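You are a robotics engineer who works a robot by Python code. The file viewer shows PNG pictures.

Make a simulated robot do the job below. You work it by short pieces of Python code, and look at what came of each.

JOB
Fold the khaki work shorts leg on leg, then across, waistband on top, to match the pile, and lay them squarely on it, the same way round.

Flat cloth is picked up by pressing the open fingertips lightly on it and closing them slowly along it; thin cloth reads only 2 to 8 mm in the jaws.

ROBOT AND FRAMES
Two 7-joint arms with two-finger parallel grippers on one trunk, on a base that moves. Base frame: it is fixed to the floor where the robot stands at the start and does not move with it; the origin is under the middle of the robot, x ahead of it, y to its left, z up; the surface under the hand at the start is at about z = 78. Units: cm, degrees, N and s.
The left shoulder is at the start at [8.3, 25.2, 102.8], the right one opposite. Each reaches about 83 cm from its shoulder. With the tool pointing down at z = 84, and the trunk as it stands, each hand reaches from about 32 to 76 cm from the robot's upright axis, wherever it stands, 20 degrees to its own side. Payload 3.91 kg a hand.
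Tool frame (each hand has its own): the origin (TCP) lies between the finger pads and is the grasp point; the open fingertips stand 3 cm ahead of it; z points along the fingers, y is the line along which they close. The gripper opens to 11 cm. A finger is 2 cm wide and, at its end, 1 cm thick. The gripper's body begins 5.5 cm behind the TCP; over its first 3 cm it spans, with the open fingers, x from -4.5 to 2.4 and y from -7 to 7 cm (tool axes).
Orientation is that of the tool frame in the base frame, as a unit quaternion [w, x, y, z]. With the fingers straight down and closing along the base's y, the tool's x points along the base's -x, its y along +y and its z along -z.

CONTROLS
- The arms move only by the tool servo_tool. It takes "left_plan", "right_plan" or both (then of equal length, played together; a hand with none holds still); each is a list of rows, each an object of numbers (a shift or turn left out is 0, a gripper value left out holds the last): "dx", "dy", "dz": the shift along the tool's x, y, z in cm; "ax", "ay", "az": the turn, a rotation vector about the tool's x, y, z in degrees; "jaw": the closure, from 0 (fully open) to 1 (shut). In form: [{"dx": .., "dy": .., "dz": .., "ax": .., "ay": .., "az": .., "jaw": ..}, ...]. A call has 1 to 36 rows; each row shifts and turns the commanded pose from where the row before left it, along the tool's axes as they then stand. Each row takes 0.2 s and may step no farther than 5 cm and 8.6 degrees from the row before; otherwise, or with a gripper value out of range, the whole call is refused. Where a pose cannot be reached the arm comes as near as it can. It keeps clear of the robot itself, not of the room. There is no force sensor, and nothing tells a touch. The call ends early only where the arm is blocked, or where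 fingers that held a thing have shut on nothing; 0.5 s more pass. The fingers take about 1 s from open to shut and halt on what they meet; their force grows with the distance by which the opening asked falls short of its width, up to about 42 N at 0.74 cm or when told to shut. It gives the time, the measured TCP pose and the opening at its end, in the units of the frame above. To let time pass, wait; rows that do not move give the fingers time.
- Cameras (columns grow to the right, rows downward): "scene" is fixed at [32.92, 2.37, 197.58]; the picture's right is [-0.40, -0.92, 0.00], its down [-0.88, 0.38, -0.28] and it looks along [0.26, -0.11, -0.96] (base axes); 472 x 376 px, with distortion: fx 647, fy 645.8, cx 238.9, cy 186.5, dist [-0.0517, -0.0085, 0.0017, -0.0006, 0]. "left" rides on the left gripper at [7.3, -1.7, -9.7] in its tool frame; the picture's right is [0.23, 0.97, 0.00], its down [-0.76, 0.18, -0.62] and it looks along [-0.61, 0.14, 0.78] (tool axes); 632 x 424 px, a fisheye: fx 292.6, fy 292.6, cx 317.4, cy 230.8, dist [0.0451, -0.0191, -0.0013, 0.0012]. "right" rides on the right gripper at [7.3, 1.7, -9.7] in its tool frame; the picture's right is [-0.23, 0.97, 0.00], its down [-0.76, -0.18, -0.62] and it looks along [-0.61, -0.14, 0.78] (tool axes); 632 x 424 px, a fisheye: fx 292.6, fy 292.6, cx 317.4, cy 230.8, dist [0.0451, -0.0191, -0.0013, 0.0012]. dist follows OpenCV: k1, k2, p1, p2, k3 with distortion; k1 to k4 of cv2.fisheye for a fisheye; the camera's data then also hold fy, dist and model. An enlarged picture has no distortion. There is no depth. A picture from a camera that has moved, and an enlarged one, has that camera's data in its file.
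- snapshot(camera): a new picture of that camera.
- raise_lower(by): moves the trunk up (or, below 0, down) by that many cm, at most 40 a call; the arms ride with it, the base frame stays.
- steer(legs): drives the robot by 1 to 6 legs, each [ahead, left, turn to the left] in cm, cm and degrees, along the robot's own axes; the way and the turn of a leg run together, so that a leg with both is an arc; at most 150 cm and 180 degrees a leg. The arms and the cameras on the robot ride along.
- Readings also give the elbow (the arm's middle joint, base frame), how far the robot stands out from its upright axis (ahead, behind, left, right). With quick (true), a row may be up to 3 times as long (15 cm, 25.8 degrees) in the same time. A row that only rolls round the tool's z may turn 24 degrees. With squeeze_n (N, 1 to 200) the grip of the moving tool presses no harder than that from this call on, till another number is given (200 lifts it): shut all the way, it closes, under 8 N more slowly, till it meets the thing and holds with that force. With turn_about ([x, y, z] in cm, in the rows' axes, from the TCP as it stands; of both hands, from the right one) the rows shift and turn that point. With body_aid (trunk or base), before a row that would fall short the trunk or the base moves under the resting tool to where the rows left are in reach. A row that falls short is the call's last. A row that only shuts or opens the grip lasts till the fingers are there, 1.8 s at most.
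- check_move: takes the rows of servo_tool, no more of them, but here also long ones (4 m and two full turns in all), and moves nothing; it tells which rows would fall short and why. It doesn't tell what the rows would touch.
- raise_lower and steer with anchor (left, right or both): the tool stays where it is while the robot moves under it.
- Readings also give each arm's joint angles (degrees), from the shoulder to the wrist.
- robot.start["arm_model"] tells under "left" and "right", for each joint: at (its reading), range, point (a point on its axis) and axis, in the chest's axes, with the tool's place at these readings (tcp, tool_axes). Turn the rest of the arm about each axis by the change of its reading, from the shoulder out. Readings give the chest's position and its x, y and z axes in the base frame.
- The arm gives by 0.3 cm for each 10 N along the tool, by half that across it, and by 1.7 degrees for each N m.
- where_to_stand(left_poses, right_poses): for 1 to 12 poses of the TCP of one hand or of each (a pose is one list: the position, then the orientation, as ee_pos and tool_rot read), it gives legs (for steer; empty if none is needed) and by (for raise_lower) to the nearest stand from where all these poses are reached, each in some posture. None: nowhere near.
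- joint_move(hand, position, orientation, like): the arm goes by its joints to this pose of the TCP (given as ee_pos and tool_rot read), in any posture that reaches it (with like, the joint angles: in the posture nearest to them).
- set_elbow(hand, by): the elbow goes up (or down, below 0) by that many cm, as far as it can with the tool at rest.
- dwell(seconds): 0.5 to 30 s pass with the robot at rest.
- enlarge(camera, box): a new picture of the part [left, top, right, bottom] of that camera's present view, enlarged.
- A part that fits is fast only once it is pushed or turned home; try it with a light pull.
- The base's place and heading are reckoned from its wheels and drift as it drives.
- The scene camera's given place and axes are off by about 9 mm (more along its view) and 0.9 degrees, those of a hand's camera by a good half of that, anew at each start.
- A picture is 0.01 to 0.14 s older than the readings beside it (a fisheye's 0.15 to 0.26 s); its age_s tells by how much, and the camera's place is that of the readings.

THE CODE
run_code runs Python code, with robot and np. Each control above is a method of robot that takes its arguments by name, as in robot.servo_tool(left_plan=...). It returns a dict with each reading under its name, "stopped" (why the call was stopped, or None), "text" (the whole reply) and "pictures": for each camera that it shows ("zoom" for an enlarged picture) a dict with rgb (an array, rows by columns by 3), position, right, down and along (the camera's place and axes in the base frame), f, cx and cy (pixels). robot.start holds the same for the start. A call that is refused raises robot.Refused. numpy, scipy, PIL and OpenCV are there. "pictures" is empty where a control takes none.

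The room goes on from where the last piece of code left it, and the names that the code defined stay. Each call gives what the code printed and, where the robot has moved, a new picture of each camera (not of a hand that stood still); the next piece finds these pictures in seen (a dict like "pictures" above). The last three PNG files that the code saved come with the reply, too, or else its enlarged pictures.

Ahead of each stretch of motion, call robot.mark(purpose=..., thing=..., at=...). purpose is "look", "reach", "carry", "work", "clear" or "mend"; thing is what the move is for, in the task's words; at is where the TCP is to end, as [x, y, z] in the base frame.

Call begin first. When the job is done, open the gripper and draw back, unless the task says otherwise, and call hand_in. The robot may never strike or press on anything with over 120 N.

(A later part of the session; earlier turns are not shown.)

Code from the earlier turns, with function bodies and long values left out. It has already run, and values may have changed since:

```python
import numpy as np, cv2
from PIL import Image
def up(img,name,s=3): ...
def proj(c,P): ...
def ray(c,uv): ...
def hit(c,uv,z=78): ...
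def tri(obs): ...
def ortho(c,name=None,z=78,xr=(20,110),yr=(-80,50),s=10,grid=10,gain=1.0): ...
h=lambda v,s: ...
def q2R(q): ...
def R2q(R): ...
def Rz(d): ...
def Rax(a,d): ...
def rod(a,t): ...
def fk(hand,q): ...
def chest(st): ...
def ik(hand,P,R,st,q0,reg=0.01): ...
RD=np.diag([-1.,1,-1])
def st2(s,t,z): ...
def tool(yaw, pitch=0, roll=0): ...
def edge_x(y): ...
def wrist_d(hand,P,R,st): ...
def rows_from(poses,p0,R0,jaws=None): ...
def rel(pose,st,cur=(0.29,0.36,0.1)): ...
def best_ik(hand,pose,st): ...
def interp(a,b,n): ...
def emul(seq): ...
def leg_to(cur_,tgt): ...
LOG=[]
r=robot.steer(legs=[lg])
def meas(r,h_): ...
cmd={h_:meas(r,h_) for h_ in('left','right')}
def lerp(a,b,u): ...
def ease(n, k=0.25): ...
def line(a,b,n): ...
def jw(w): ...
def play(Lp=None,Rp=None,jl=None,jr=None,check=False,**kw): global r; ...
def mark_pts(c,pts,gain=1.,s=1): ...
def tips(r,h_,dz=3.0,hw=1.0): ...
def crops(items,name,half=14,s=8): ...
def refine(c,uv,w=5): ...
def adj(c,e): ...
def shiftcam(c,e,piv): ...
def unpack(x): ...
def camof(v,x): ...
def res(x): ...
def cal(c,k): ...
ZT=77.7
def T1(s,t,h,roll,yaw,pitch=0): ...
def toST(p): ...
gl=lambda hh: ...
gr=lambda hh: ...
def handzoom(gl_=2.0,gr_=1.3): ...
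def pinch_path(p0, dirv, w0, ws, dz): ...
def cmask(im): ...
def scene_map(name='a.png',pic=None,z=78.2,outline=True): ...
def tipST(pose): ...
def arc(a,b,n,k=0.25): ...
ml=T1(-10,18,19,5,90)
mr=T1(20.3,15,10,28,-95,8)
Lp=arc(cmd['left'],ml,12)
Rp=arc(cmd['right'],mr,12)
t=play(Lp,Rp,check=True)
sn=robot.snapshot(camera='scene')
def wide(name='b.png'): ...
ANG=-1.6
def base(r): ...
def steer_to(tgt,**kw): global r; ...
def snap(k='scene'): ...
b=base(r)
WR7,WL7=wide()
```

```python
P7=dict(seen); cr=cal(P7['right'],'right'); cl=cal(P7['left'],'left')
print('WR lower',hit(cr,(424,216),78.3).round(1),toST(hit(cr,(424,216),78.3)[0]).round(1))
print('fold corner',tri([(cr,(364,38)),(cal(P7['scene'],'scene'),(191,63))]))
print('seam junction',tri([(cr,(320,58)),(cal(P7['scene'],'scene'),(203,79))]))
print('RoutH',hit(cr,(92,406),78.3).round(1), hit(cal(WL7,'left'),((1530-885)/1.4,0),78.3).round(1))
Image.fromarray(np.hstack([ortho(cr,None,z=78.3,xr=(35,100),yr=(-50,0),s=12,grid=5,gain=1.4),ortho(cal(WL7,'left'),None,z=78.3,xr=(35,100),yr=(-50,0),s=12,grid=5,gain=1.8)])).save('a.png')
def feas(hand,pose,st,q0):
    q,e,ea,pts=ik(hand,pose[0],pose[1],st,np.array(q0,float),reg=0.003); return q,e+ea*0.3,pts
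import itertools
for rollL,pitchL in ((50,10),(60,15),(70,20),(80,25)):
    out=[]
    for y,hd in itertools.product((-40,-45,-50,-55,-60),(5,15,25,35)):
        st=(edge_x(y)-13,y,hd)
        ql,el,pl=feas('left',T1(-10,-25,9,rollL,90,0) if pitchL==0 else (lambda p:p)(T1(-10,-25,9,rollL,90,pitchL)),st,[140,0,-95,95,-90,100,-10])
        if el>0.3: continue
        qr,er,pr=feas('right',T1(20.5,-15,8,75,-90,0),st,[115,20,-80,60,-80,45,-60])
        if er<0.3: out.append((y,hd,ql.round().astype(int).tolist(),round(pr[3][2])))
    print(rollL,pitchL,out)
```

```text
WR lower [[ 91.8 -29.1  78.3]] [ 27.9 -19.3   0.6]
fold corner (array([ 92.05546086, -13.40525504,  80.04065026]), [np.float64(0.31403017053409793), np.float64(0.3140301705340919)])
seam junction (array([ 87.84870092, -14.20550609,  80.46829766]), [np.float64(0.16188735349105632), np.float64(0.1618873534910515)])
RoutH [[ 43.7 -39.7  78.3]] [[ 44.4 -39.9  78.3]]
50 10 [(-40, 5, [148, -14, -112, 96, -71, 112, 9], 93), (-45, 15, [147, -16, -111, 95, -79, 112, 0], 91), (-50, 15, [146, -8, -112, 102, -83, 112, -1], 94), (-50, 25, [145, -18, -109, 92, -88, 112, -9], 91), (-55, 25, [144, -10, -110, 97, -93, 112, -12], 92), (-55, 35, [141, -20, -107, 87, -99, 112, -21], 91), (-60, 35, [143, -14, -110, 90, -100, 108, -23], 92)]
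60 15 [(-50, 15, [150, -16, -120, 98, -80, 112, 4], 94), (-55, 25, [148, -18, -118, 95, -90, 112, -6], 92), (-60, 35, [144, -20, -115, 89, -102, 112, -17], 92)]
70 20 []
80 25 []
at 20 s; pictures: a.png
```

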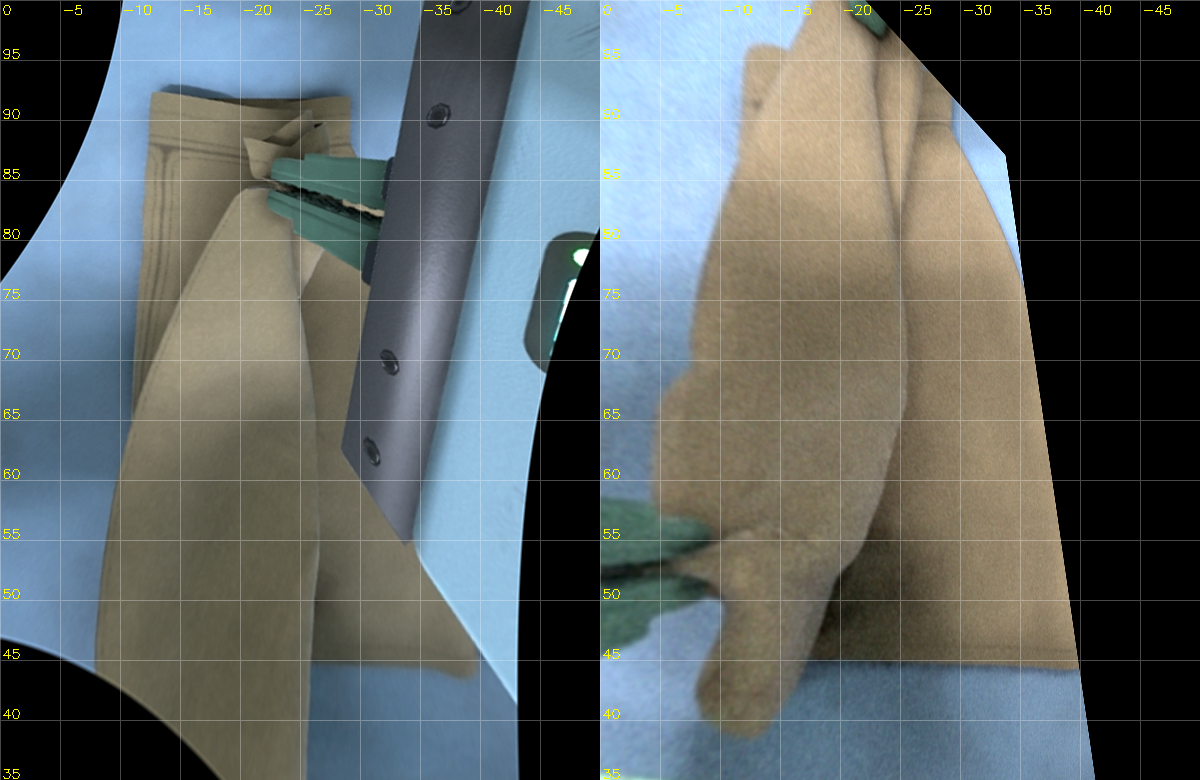

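```python
print('notch',tri([(cal(WR7,'right'),(62/1.4,412/1.4)),(cl,(188,160))]))
st=tuple(base(r))
up_=T1(20.3,-3,17,95,-92,0)
Rp=line(cmd['right'],up_,11)
# keep fingertip on a straight line
def tipline(a,b,n,k=0.25):
    ta=a[0]+3*a[1][:,2];tb=b[0]+3*b[1][:,2];out=[]
    for u in ease(n,k):
        R=lerp(a,b,u)[1]; out.append((ta+(tb-ta)*u-3*R[:,2],R))
    return out
Rp=tipline(cmd['right'],up_,11)
q=np.array(r['right_joint angles'])
for p in Rp[1::2]+[Rp[-1]]:
    q,e,ea,pts=ik('right',p[0],p[1],st,q); print(q.round(),round(e,2),'elbow',pts[3].round(),'wrist',pts[5].round(),'dist',np.linalg.norm(tipST(p)-tipST(cmd['left'])).round(1))
play(None,Rp,check=True)
```

```text
notch (array([ 63.25503266, -15.53365521,  90.58683019]), [np.float64(0.3071122226711805), np.float64(0.3071122226711809)])
[131.  50. -94.  90. -75.  55. -25.] 0.0 elbow [ 64. -61. 105.] wrist [ 81. -35. 106.] dist 31.3
[124.  52. -87.  90. -67.  46. -33.] 0.0 elbow [ 64. -62. 103.] wrist [ 82. -37. 104.] dist 30.8
[114.  51. -78.  88. -56.  38. -46.] 0.0 elbow [ 64. -62.  99.] wrist [ 83. -37. 101.] dist 30.5
[101.  47. -65.  85. -45.  36. -61.] 0.0 elbow [ 63. -60.  94.] wrist [ 83. -37.  97.] dist 30.5
[ 92.  40. -52.  81. -37.  37. -74.] 0.0 elbow [ 63. -57.  90.] wrist [ 84. -35.  94.] dist 30.7
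[ 90.  38. -50.  79. -35.  38. -78.] 0.0 elbow [ 63. -56.  89.] wrist [ 84. -34.  93.] dist 30.7
right_plan 11 max step 1.18 7.13
every row is in reach
at 20 s; pictures: scene
```

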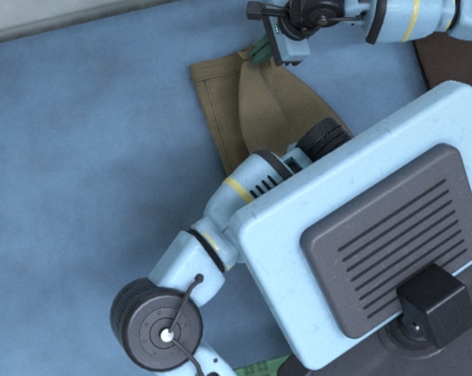

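```python
robot.mark(purpose='mend',thing='khaki work shorts, open the curled edge and bring the fold back to the centre seam',at=[float(v) for v in up_[0]])
up_=T1(20.3,-3,17,80,-92,0)
Rp=tipline(cmd['right'],up_,9)
print(r['right_elbow'])
play(None,Rp); print(r['right_elbow'])
scene_map('a.png',snap()); WR8,WL8=wide()
```

```text
[64.51, -59.78, 106.41]
t 22.4 stopped None base [16.74, -26.97, 21.6] chest [22.94, -24.35, 103.84]
left [ 54.45 -18.8   99.65] err [-0.02 -0.12  0.  ] [0. 0. 0.] grip 0.41 [153.7, 1.3, -90.7, 97.5, -62.6, 90.8, -20.8]
right [ 84.49 -15.66  95.27] err [-0.04 -0.14  0.05] [-0.13 -0.07 -0.06] grip 0.4 [104.3, 44.7, -65.7, 83.0, -44.1, 36.9, -59.9]
[64.51, -58.1, 95.19]
at 22 s; pictures: scene, right, a.png, b.png
```

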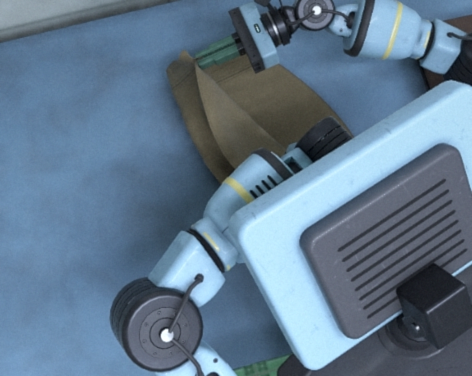

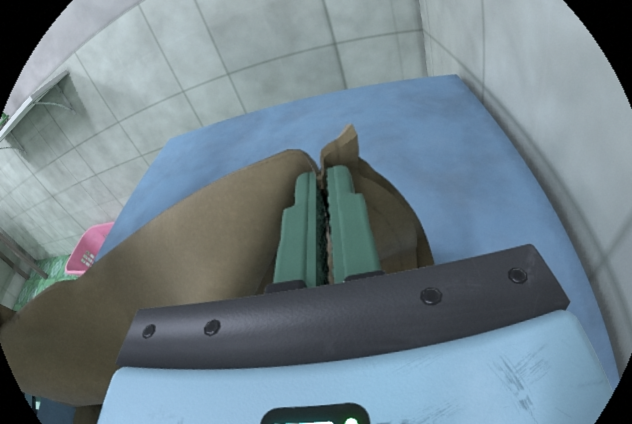

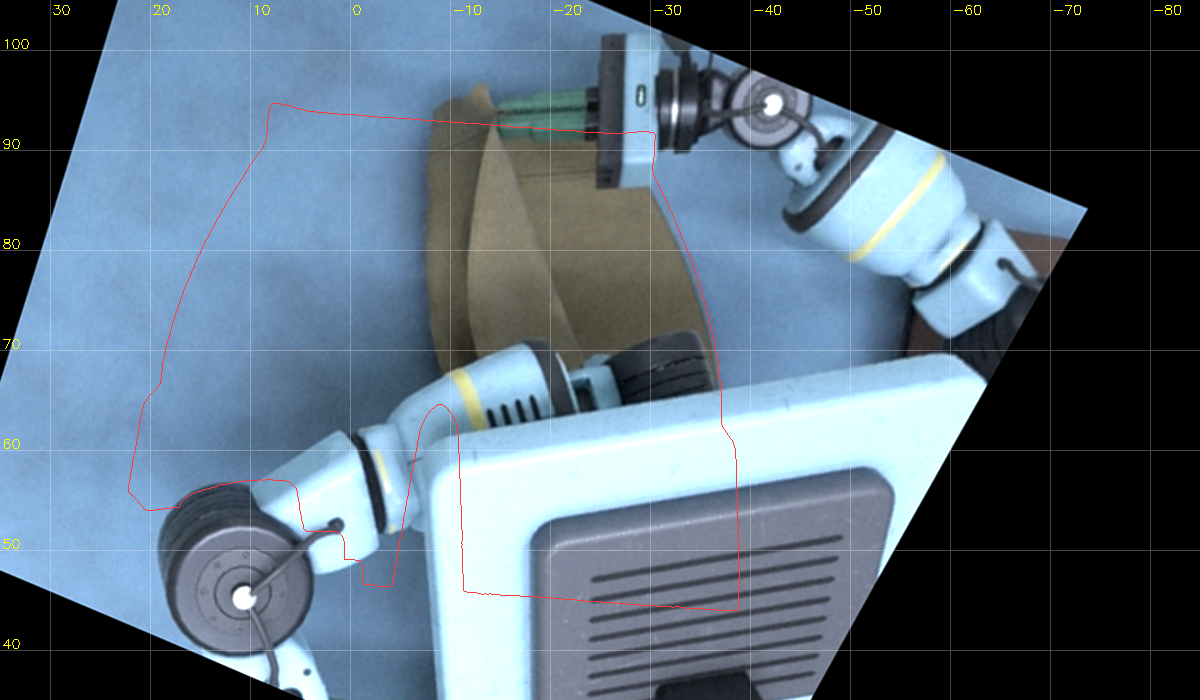

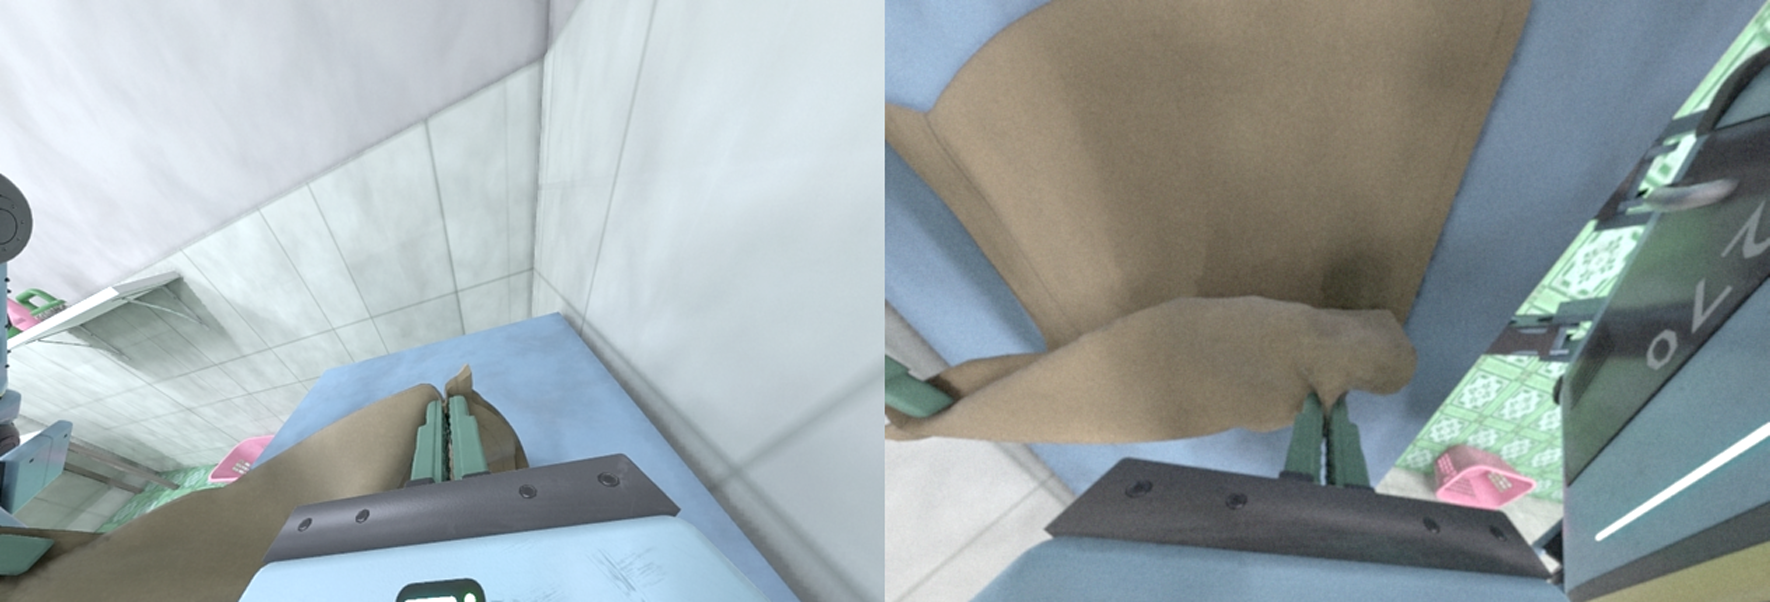

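```python
def emul(seq,cur_=None):
    cur_=cur_ or tuple(base(r)); Lp=[];Rp=[];l=cmd['left'];rr_=cmd['right']
    for pl,pr,st,n in seq:
        a=rel(pl,st,cur_);b=rel(pr,st,cur_);Lp+=interp(l,a,n);Rp+=interp(rr_,b,n);l,rr_=a,b
    return robot.check_move(left_plan=rows_from(Lp,*cmd['left']),right_plan=rows_from(Rp,*cmd['right']))['text']
def show_ik(seq):
    ql=np.array(r['left_joint angles']);qr=np.array(r['right_joint angles'])
    for pl,pr,st,n in seq:
        ql,e,ea,pts=ik('left',pl[0],pl[1],st,ql); s_='L %s %.1f %.1f el %s wr %s'%(ql.round().astype(int),e,ea,pts[3].round(),pts[5].round())
        qr,e,ea,pts=ik('right',pr[0],pr[1],st,qr); print(s_,'| R %s %.1f %.1f el %s wr %s'%(qr.round().astype(int),e,ea,pts[3].round(),pts[5].round()),'d',np.linalg.norm(tipST(pl)-tipST(pr)).round(1))
st=tuple(base(r))
for s2 in [(13,-47,15),(13,-45,12),(13,-50,18)]:
    midR=T1(20.8,-9.5,10.8,75,-90,0)
    seq=[(cmd['left'],midR,st,2),(cmd['left'],midR,s2,4),
     (T1(-10,-16,13,45,90,10),T1(21,-12.5,8,72,-88,0),s2,4),
     (T1(-10,-22,8,50,90,12),T1(20.8,-15.5,5.5,66,-85,0),s2,3),
     (T1(-9.9,-28,3.2,36,92,8),T1(20.6,-18.3,2.8,60,-82,0),s2,3)]
    print(s2,emul(seq)); show_ik(seq)
```

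```text
(13, -47, 15) every row is in reach
L [153   2 -91  98 -63  91 -21] 0.0 0.0 el [ 43.   8. 119.] wr [ 54. -20. 119.] | R [ 98  50 -65  83 -43  42 -68] 0.0 0.0 el [ 62. -62.  94.] wr [ 84. -40.  94.] d 31.5
L [152  37 -97 107 -69  97 -41] 0.0 0.0 el [ 34.   3. 116.] wr [ 54. -20. 119.] | R [114  -7 -65  11 -43  55 -86] 0.3 0.4 el [ 57. -55.  98.] wr [ 84. -40.  94.] d 31.5
L [ 153    6 -111  111  -83  108   -7] 0.0 0.0 el [ 43. -13. 118.] wr [ 51. -40. 106.] | R [110   1 -68  23 -45  53 -83] 0.0 0.0 el [ 58. -59.  96.] wr [ 84. -43.  92.] d 31.6
L [ 147   -9 -114  102  -84  109    1] 0.0 0.0 el [ 46. -21. 114.] wr [ 50. -47. 100.] | R [109   8 -73  35 -49  50 -79] 0.0 0.0 el [ 59. -63.  95.] wr [ 84. -45.  92.] d 31.6
L [ 141  -11 -111   98  -85  101    2] 0.0 0.0 el [ 47. -22. 111.] wr [ 51. -50.  99.] | R [109  12 -77  41 -53  50 -77] 0.0 0.0 el [ 60. -65.  95.] wr [ 84. -47.  92.] d 32.0
(13, -45, 12) right hand would fall short: row 6 (row 6: the arm is stretched; short by 0.4 cm and 0.0 degrees; another posture of the arm reaches the last pose; with body_aid the robot looks for a place from which the rows are in reach)
L [153   2 -91  98 -63  91 -21] 0.0 0.0 el [ 43.   8. 119.] wr [ 54. -20. 119.] | R [ 98  50 -65  83 -43  42 -68] 0.0 0.0 el [ 62. -62.  94.] wr [ 84. -40.  94.] d 31.5
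L [153  39 -97 110 -69  97 -36] 0.0 0.0 el [ 36.   4. 116.] wr [ 54. -20. 119.] | R [114  -9 -65  11 -43  56 -86] 0.6 1.0 el [ 56. -54.  98.] wr [ 83. -41.  94.] d 31.5
L [ 153    5 -111  111  -81  108   -4] 0.0 0.0 el [ 45. -12. 118.] wr [ 51. -40. 106.] | R [113  -7 -66  11 -44  59 -89] 0.1 0.2 el [ 56. -55.  97.] wr [ 84. -43.  93.] d 31.6
L [ 147   -9 -114  102  -81  109    4] 0.0 0.0 el [ 47. -21. 114.] wr [ 50. -47. 100.] | R [114  -7 -69   5 -46  64 -93] 0.5 0.8 el [ 56. -55.  98.] wr [ 85. -45.  92.] d 31.6
L [ 141  -11 -111   97  -83  101    4] 0.0 0.0 el [ 48. -21. 111.] wr [ 51. -50.  99.] | R [113  -6 -72   5 -49  66 -94] 1.0 1.6 el [ 57. -56.  97.] wr [ 85. -47.  91.] d 32.0
(13, -50, 18) every row is in reach
L [153   2 -91  98 -63  91 -21] 0.0 0.0 el [ 43.   8. 119.] wr [ 54. -20. 119.] | R [ 98  50 -65  83 -43  42 -68] 0.0 0.0 el [ 62. -62.  94.] wr [ 84. -40.  94.] d 31.5
L [151  37 -97 103 -71  97 -47] 0.0 0.0 el [ 32.   1. 115.] wr [ 54. -20. 119.] | R [114  -6 -65  11 -43  53 -85] 0.3 0.5 el [ 57. -56.  98.] wr [ 84. -40.  94.] d 31.5
L [ 152    7 -111  111  -87  108  -11] 0.0 0.0 el [ 41. -13. 118.] wr [ 51. -40. 106.] | R [110   2 -68  24 -45  50 -82] 0.0 0.0 el [ 59. -60.  96.] wr [ 84. -43.  92.] d 31.6
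L [ 146   -7 -114  104  -87  109   -1] 0.0 0.0 el [ 44. -21. 114.] wr [ 50. -47. 100.] | R [109   9 -73  36 -50  48 -77] 0.0 0.0 el [ 60. -64.  95.] wr [ 84. -45.  92.] d 31.6
L [ 140   -9 -110   99  -88  101   -1] 0.0 0.0 el [ 45. -22. 111.] wr [ 51. -50.  99.] | R [109  14 -78  42 -53  47 -75] 0.0 0.0 el [ 61. -67.  95.] wr [ 84. -47.  92.] d 32.0
at 22 s; pictures: scene
```

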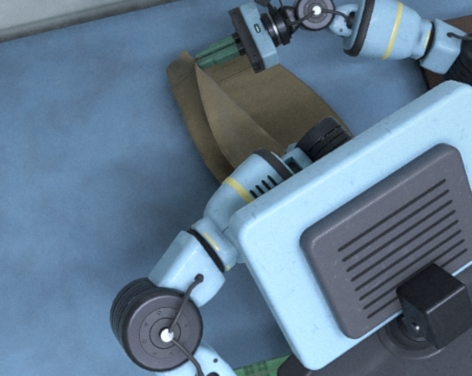

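```python
def T2(s,t,h,roll,yaw,pitch=0,psi=0):
    R=Rz(ANG+psi)@Rax([0,1,0],-pitch)@Rax([1,0,0],roll)@Rz(yaw)@RD
    return (st2(s,t,ZT+h)-3*R[:,2],R)
s2=(14,-47,16.5)
midR=T2(20.8,-9.5,10.8,76,-92,0,-8)
seq=[(cmd['left'],midR,st,2),(cmd['left'],midR,s2,4),
     (T2(-10,-16,13,45,90,10),T2(21,-12.5,8,72,-92,0,-8),s2,4),
     (T2(-10,-22,8,50,90,12),T2(20.8,-15.5,5.5,66,-92,0,-8),s2,3),
     (T2(-9.9,-28,3.2,36,90,8),T2(20.6,-18.3,2.8,60,-92,0,-8),s2,3)]
t=emul(seq);print(t); show_ik(seq)
if 'every row' in t:
    robot.mark(purpose='work',thing='khaki work shorts, fold leg on leg',at=[float(v) for v in seq[-1][1][0]])
    cmd['right']=(meas(r,'right')[0],cmd['right'][1])
    play(None,tipline(cmd['right'],midR,7)); print(r['right_elbow'])
    sc9=snap()
    steer_to(s2,anchor='both'); print(r['right_elbow'],r['left_elbow'])
    scene_map('a.png',snap()); WR9,WL9=wide()
```

```text
every row is in reach
L [153   2 -91  98 -63  91 -21] 0.0 0.0 el [ 43.   8. 119.] wr [ 54. -20. 119.] | R [ 98  54 -68  91 -47  29 -59] 0.0 0.0 el [ 62. -64.  94.] wr [ 81. -40.  94.] d 31.5
L [152  36 -96 107 -69  97 -40] 0.0 0.0 el [ 34.   3. 116.] wr [ 54. -20. 119.] | R [109  10 -73  49 -50  30 -62] 0.0 0.0 el [ 61. -63.  95.] wr [ 81. -40.  94.] d 31.5
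L [ 154    4 -111  111  -83  107   -6] 0.0 0.0 el [ 43. -13. 118.] wr [ 51. -40. 106.] | R [108  15 -76  54 -51  31 -59] 0.0 0.0 el [ 61. -66.  94.] wr [ 82. -43.  92.] d 31.6
L [ 148  -11 -114  103  -83  109    2] 0.0 0.0 el [ 46. -21. 114.] wr [ 50. -47. 100.] | R [110  19 -82  58 -54  31 -54] 0.0 0.0 el [ 61. -68.  95.] wr [ 81. -45.  92.] d 31.6
L [ 141  -12 -110   98  -84  100    0] 0.0 0.0 el [ 47. -22. 111.] wr [ 51. -50.  99.] | R [112  23 -87  61 -56  33 -49] 0.0 0.0 el [ 62. -70.  96.] wr [ 81. -47.  91.] d 32.0
t 24.4 stopped None base [16.74, -26.96, 21.6] chest [22.95, -24.34, 103.82]
left [ 54.45 -18.79  99.64] err [-0.02 -0.11 -0.01] [0. 0. 0.] grip 0.41 [153.7, 1.3, -90.7, 97.5, -62.6, 90.8, -20.8]
right [ 84.46 -21.93  89.2 ] err [ 0.02  0.02 -0.03] [-0.11  0.1   0.23] grip 0.4 [98.6, 55.0, -68.7, 91.4, -45.3, 28.8, -60.1]
[61.61, -63.7, 94.5]
leg [ -9.1 -18.1  -5.1] t 29.2 stopped None base [13.81, -47.01, 16.6]
left [ 54.17 -18.81  99.6 ] tip [-9.9 -9.8 18.9] grip 0.41 [151.5, 35.5, -95.5, 107.8, -68.8, 96.9, -39.4]
right [ 84.19 -21.87  89.13] tip [20.5 -9.4 10.7] grip 0.4 [108.6, 12.1, -73.7, 52.1, -50.2, 29.8, -60.7]
[61.1, -63.4, 94.5] [34.4, 3.09, 115.61]
at 29 s; pictures: scene, right, a.png, b.png
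```

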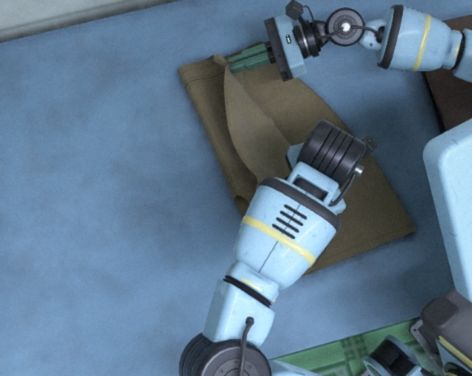

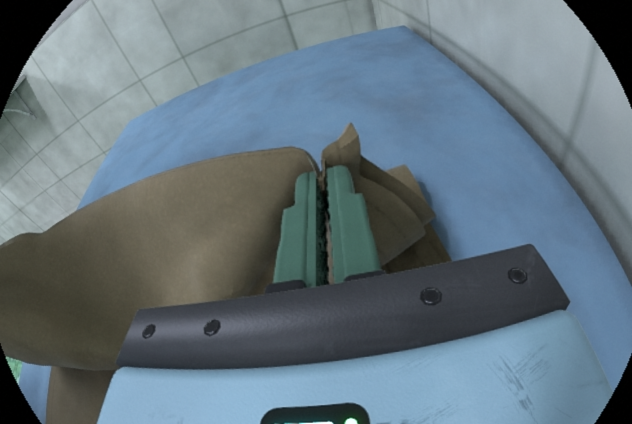

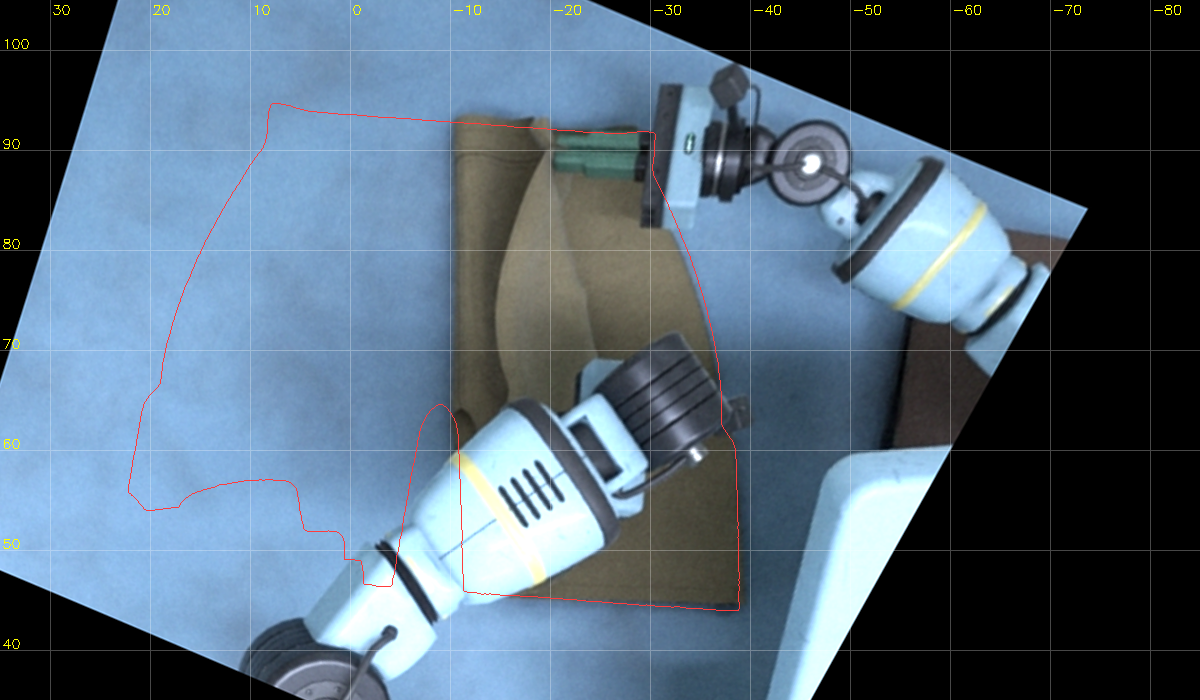

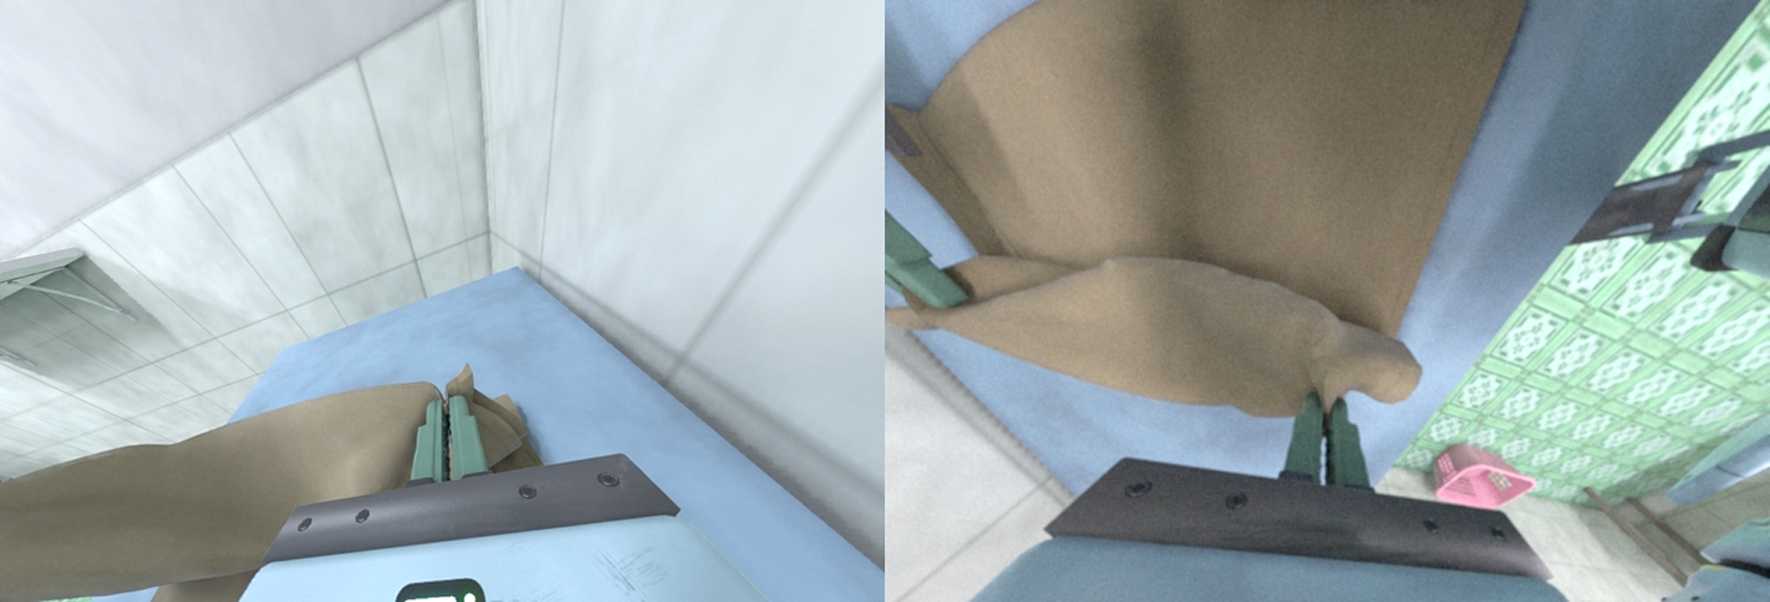

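```python
def path(a,wps,ns,k=0.2):
    # piecewise fingertip-linear path through waypoints with one ease over the whole
    P=[a]+list(wps); n=sum(ns); cum=np.r_[0,np.cumsum(ns)]/n; out=[]
    for u in ease(n,k):
        i=min(np.searchsorted(cum,u-1e-9)-1,len(ns)-1); i=max(i,0); w=(u-cum[i])/(cum[i+1]-cum[i])
        p,q=P[i],P[i+1]; R=lerp(p,q,w)[1]; tp=p[0]+3*p[1][:,2]; tq=q[0]+3*q[1][:,2]
        out.append((tp+(tq-tp)*w-3*R[:,2],R))
    return out
Lp=path(cmd['left'],[T2(-10.3,-15.5,13.3,45,90,10),T2(-10.4,-21.5,8,52,90,12)],[7,5])
Rp=path(cmd['right'],[T2(21,-12,8.3,74,-92,0,-8),T2(20.9,-15,5.5,70,-92,0,-8)],[7,5])
t=play(Lp,Rp,check=True)
if 'every row' in t:
    play(Lp,Rp); print(r['right_elbow'],r['left_elbow'])
    scene_map('a.png',snap()); WR10,WL10=wide()
```

```text
left_plan 12 max step 1.89 6.7
right_plan 12 max step 0.88 0.9
left hand would fall short: row 11 (row 11: the arm would meet the robot's body; short by 0.5 cm and 0.0 degrees; the last pose is in reach with the trunk moved by -5.0 cm; with body_aid the robot looks for a place from which the rows are in reach)
at 29 s; pictures: scene
```

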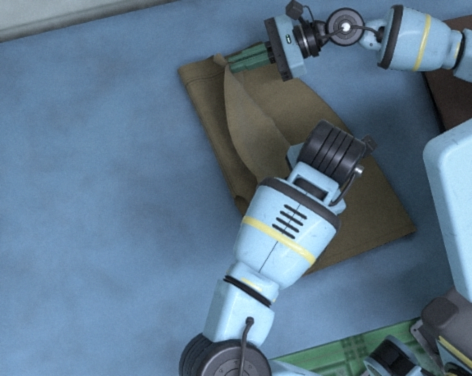

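```python
WRr=[T2(21,-12,8.3,74,-92,0,-8),T2(20.9,-15,5.5,70,-92,0,-8),T2(20.6,-18.3,2.8,60,-92,0,-8)]
for (r1,p1),(r2,p2),(r3,p3) in [((45,8),(48,6),(36,3)),((45,5),(46,2),(36,0)),((42,8),(43,8),(32,5))]:
    WLl=[T2(-10.3,-15.5,13.3,r1,90,p1),T2(-10.4,-21.5,8,r2,90,p2),T2(-10,-28,3.2,r3,90,p3)]
    print(r2,p2,r3,p3); play(path(cmd['left'],WLl,[7,5,5]),path(cmd['right'],WRr,[7,5,5]),check=True)
```

```text
48 6 36 3
left_plan 17 max step 1.84 6.63
right_plan 17 max step 0.88 2.25
every row is in reach
46 2 36 0
left_plan 17 max step 1.82 6.54
right_plan 17 max step 0.88 2.25
every row is in reach
43 8 32 5
left_plan 17 max step 1.82 6.16
right_plan 17 max step 0.88 2.25
every row is in reach
at 29 s; pictures: scene
```

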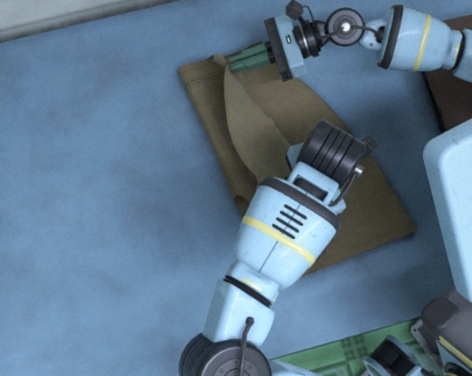

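```python
Lp=path(cmd['left'],[T2(-10.3,-15.5,13.3,45,90,8),T2(-10.4,-21.5,8,48,90,6)],[7,5])
Rp=path(cmd['right'],WRr[:2],[7,5])
play(Lp,Rp); print(r['right_elbow'],r['left_elbow'])
scene_map('a.png',snap()); WR10,WL10=wide()
```

```text
t 32.2 stopped None base [13.81, -47.02, 16.6] chest [20.2, -45.08, 103.82]
left [ 53.14 -32.44  87.71] err [ 0.01 -0.02  0.01] [-0.24 -0.16  0.08] grip 0.41 [148.8, -9.9, -113.8, 101.5, -79.1, 106.7, -3.9]
right [ 84.44 -27.35  84.25] err [0.04 0.01 0.02] [-0.12 -0.1   0.12] grip 0.4 [106.5, 20.0, -77.4, 58.5, -52.5, 30.7, -58.6]
[61.21, -68.0, 93.51] [45.62, -19.9, 114.99]
at 33 s; pictures: scene, right, left, a.png, b.png
```

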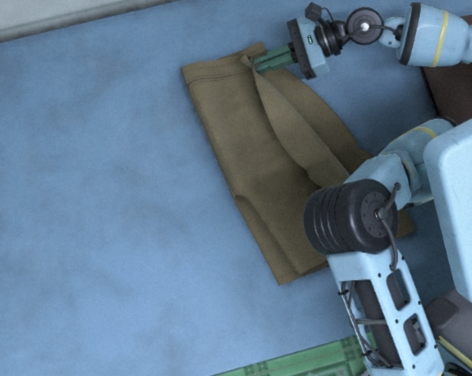

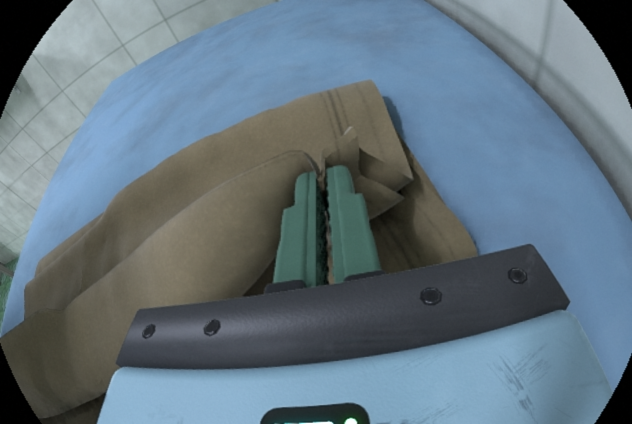

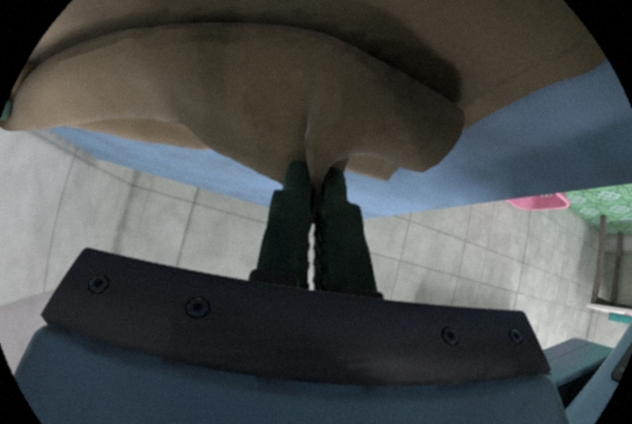

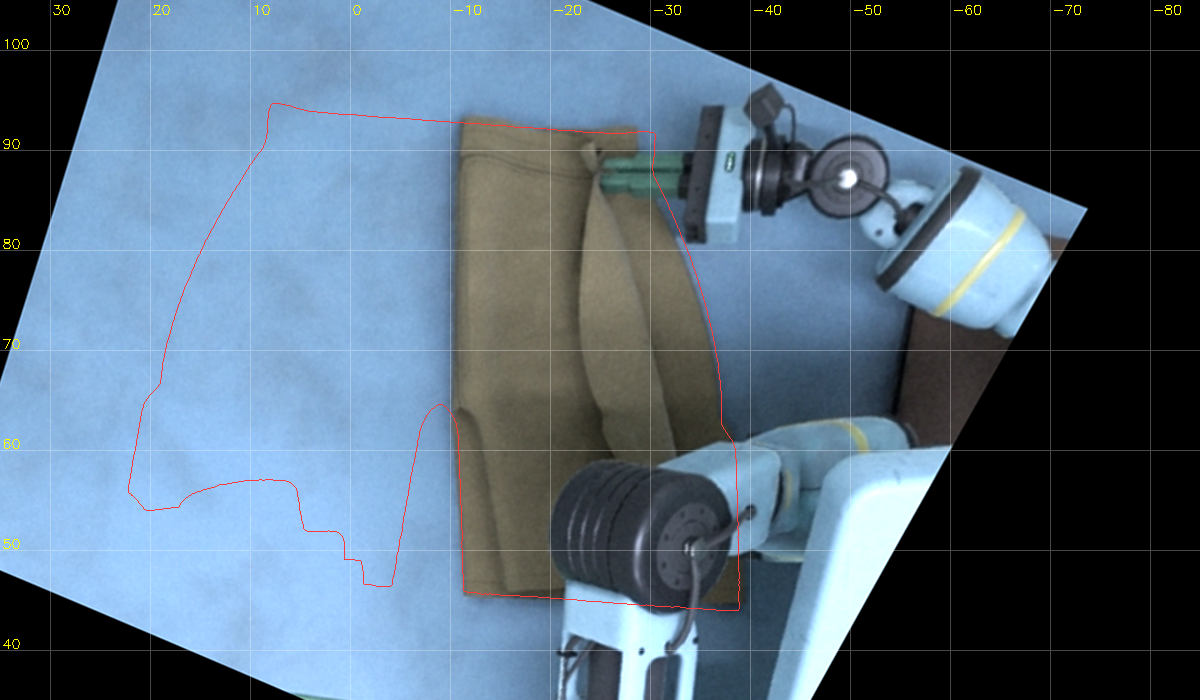

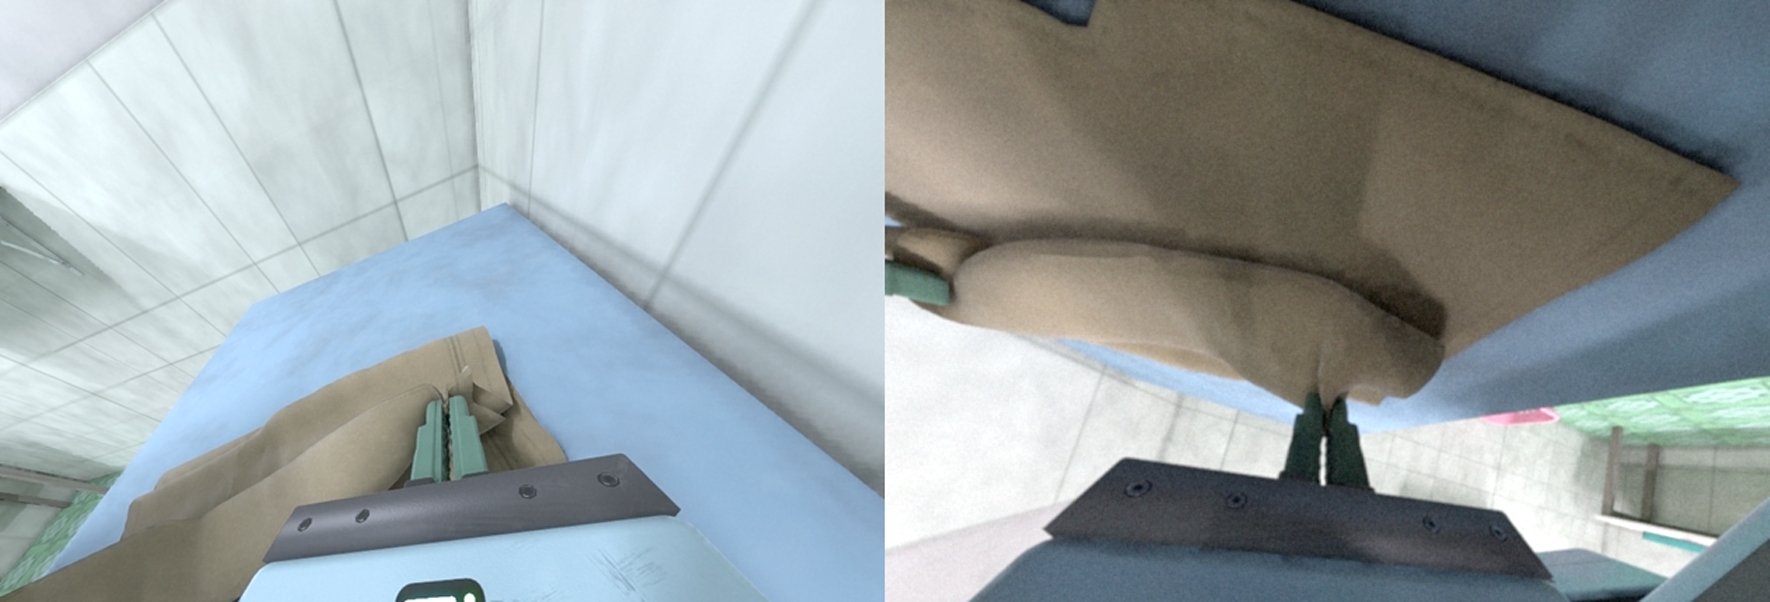

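```python
st=tuple(base(r))
ql0=np.array(r['left_joint angles']);qr0=np.array(r['right_joint angles'])
for x,hh in ((1,23),(4,20)):
  for roll in (60,70,80,90,100):
    o=[]
    for psi,pitch in ((0,0),(0,15),(-15,0),(-25,0),(-15,15),(-15,-15),(-35,0)):
        q,e,pts=feas('left',T2(-10,-x,hh,roll,90,pitch,psi),st,ql0)
        if e<0.3: o.append((psi,pitch,q.round().astype(int).tolist()))
    print('L',x,hh,roll,o[:3])
for x,hh in ((5.5,14.3),(4,16)):
  for roll in (80,95,110):
    o=[]
    for psi in (-8,-15,-22):
        q,e,pts=feas('right',T2(20.5,-x,hh,roll,-92,0,psi),st,qr0)
        if e<0.3: o.append((psi,q.round().astype(int).tolist(),pts[3].round().tolist(),pts[5].round().tolist()))
    print('R',x,hh,roll,o[:2])
```

```text
L 1 23 60 [(-15, 0, [167, 24, -118, 122, -98, 112, -41]), (-25, 0, [167, 29, -116, 129, -105, 109, -47]), (-15, 15, [167, 28, -117, 128, -104, 110, -28])]
L 1 23 70 [(-35, 0, [167, 30, -120, 138, -119, 110, -47])]
L 1 23 80 []
L 1 23 90 []
L 1 23 100 []
L 4 20 60 [(0, 0, [165, 12, -124, 111, -84, 112, -29]), (0, 15, [166, 14, -123, 117, -90, 110, -14]), (-15, 0, [167, 16, -122, 122, -94, 108, -34])]
L 4 20 70 [(0, 0, [167, 4, -131, 111, -84, 112, -26]), (0, 15, [167, 6, -129, 115, -89, 112, -10]), (-15, 0, [167, 10, -126, 123, -96, 111, -29])]
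L 4 20 80 [(-35, 0, [167, 12, -131, 138, -118, 112, -27])]
L 4 20 90 []
L 4 20 100 []
R 5.5 14.3 80 [(-8, [110, 2, -69, 40, -48, 32, -67], [60.0, -59.0, 96.0], [81.0, -36.0, 96.0]), (-15, [112, 7, -78, 51, -53, 17, -52], [60.0, -61.0, 96.0], [79.0, -36.0, 96.0])]
R 5.5 14.3 95 [(-8, [101, -2, -50, 34, -39, 36, -93], [58.0, -57.0, 92.0], [81.0, -37.0, 90.0]), (-15, [97, 1, -51, 47, -46, 23, -86], [57.0, -59.0, 89.0], [78.0, -36.0, 90.0])]
R 5.5 14.3 110 [(-15, [95, -9, -37, 29, -24, 39, -121], [55.0, -54.0, 89.0], [79.0, -35.0, 84.0]), (-22, [88, -10, -29, 41, -33, 28, -122], [53.0, -54.0, 86.0], [76.0, -34.0, 84.0])]
R 4 16 80 [(-8, [113, -1, -68, 35, -47, 33, -67], [59.0, -57.0, 97.0], [81.0, -35.0, 98.0]), (-15, [114, 4, -78, 47, -53, 18, -51], [60.0, -59.0, 98.0], [79.0, -34.0, 98.0])]
R 4 16 95 [(-8, [105, -5, -51, 29, -38, 37, -94], [58.0, -55.0, 94.0], [81.0, -35.0, 92.0]), (-15, [100, -2, -51, 44, -46, 22, -85], [57.0, -57.0, 91.0], [79.0, -35.0, 92.0])]
R 4 16 110 [(-15, [98, -12, -33, 24, -27, 40, -121], [55.0, -52.0, 91.0], [79.0, -33.0, 86.0]), (-22, [91, -13, -27, 38, -37, 28, -121], [53.0, -53.0, 87.0], [77.0, -33.0, 86.0])]
at 33 s; pictures: none, as the robot has not moved
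```

```python
Lp=path(cmd['left'],[T2(-10,-10,20.5,56,90,6,-5),T2(-10,-5.5,23,57,90,6,-10),T2(-10.2,-1.5,22.5,58,90,6,-12)],[8,3,3])
Rp=path(cmd['right'],[T2(20.8,-8,12.3,82,-92,0,-11),T2(20.8,-5.2,15,86,-92,0,-13),T2(20.8,-4.5,15.3,88,-92,0,-14)],[8,3,3])
print([round(float(np.linalg.norm(tipST(a)-tipST(b))),1) for a,b in zip(Lp,Rp)])
t=play(Lp,Rp,check=True)
if 'every row' in t:
    robot.mark(purpose='mend',thing='khaki work shorts, lay the upper leg again, edge on edge',at=[float(v) for v in Lp[-1][0]])
    play(Lp,Rp); print(r['right_elbow'],r['left_elbow'])
    scene_map('a.png',snap()); WR11,WL11=wide()
```

```text
[32.0, 31.9, 31.8, 31.8, 31.8, 31.8, 31.9, 31.9, 31.9, 31.8, 31.8, 31.9, 31.9, 32.0]
left_plan 14 max step 2.34 1.88
right_plan 14 max step 1.41 1.74
every row is in reach
t 35.9 stopped None base [13.81, -47.02, 16.6] chest [20.21, -45.07, 103.87]
left [ 53.45 -12.65 101.77] err [ 0.05 -0.   -0.01] [-0.19  0.05  0.35] grip 0.41 [167.9, 23.1, -118.3, 122.4, -95.2, 109.9, -33.1]
right [ 84.34 -16.98  93.09] err [ 0.08 -0.01 -0.01] [-0.15 -0.17 -0.  ] grip 0.4 [104.8, 3.7, -63.1, 47.8, -49.8, 20.6, -69.3]
[59.51, -59.01, 92.9] [34.28, -3.38, 123.59]
at 36 s; pictures: scene, right, left, a.png, b.png
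```

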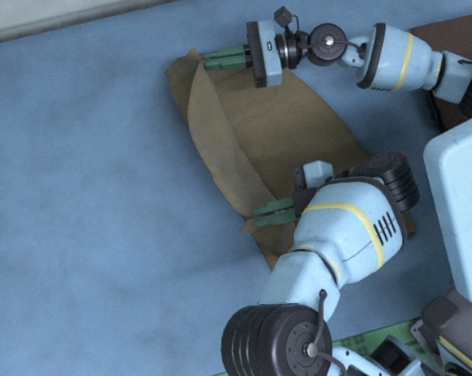

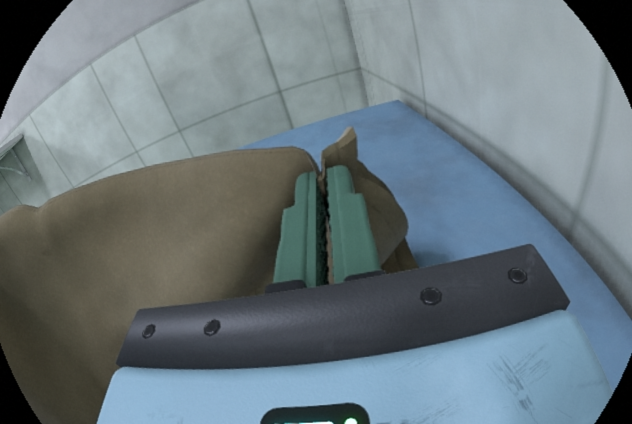

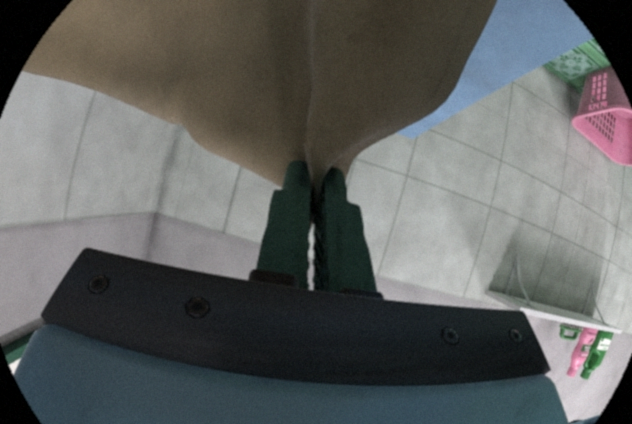

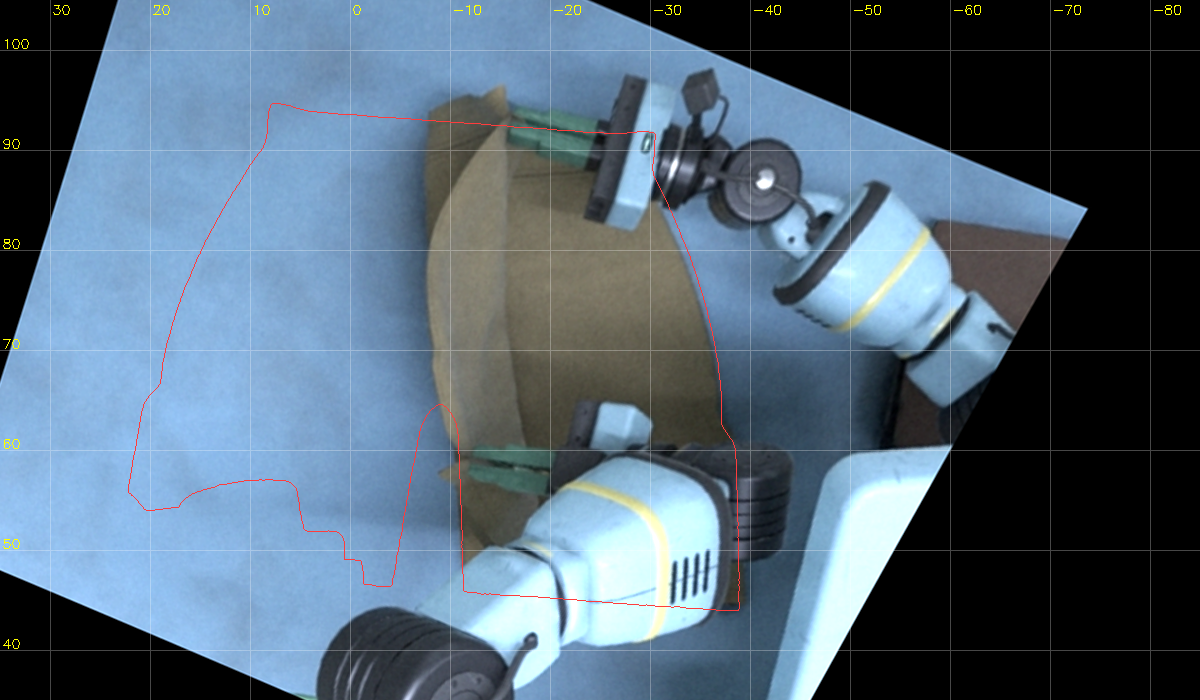

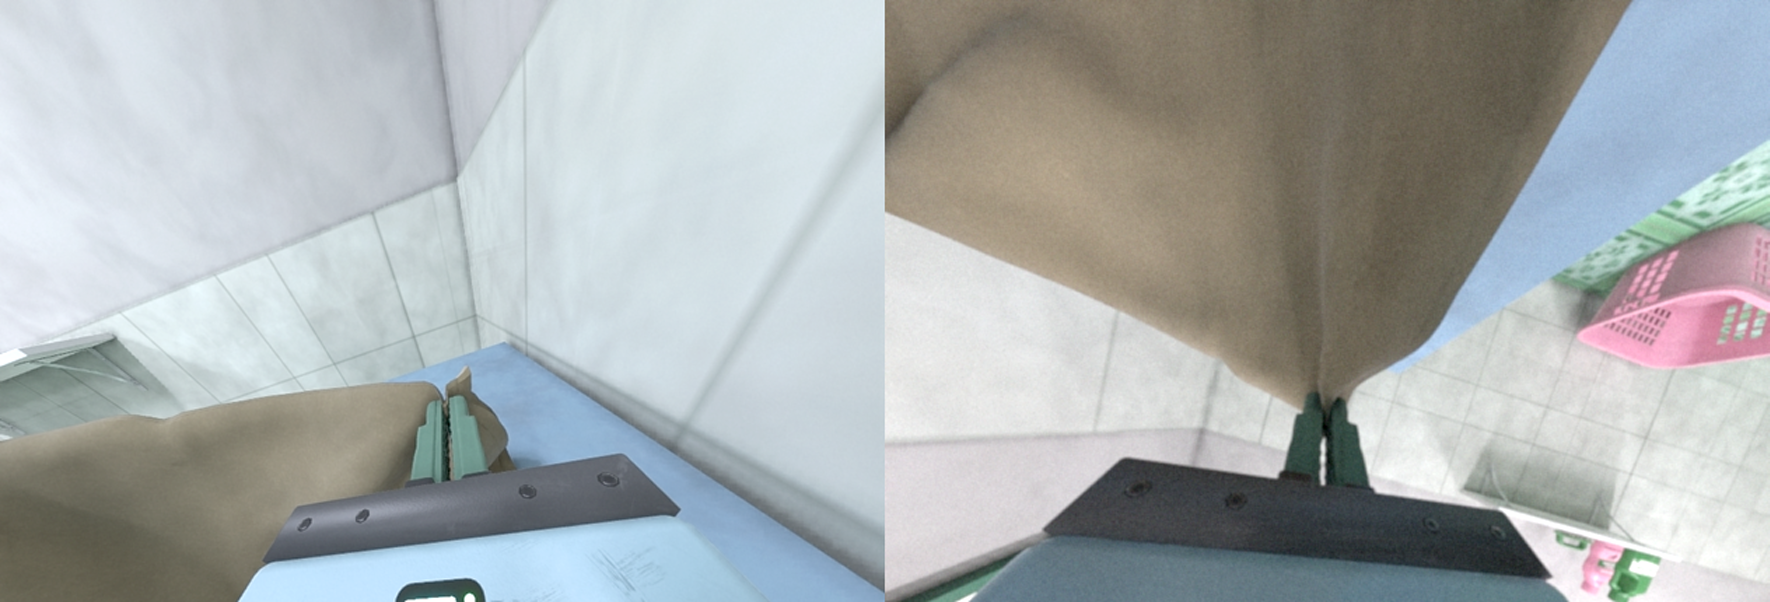

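```python
z=robot.enlarge(camera='scene',box=[190,150,340,290])['pictures']['zoom']
up(np.clip(z['rgb']*1.6,0,255),'a.png',2)
z=robot.enlarge(camera='right',box=[0,230,170,424])['pictures']['zoom']
up(np.clip(z['rgb']*1.6,0,255),'b.png',1)
z=robot.enlarge(camera='left',box=[150,0,560,120])['pictures']['zoom']
up(np.clip(z['rgb']*1.8,0,255),'c.png',1)
```

```text
at 36 s; pictures: a.png, b.png, c.png
```

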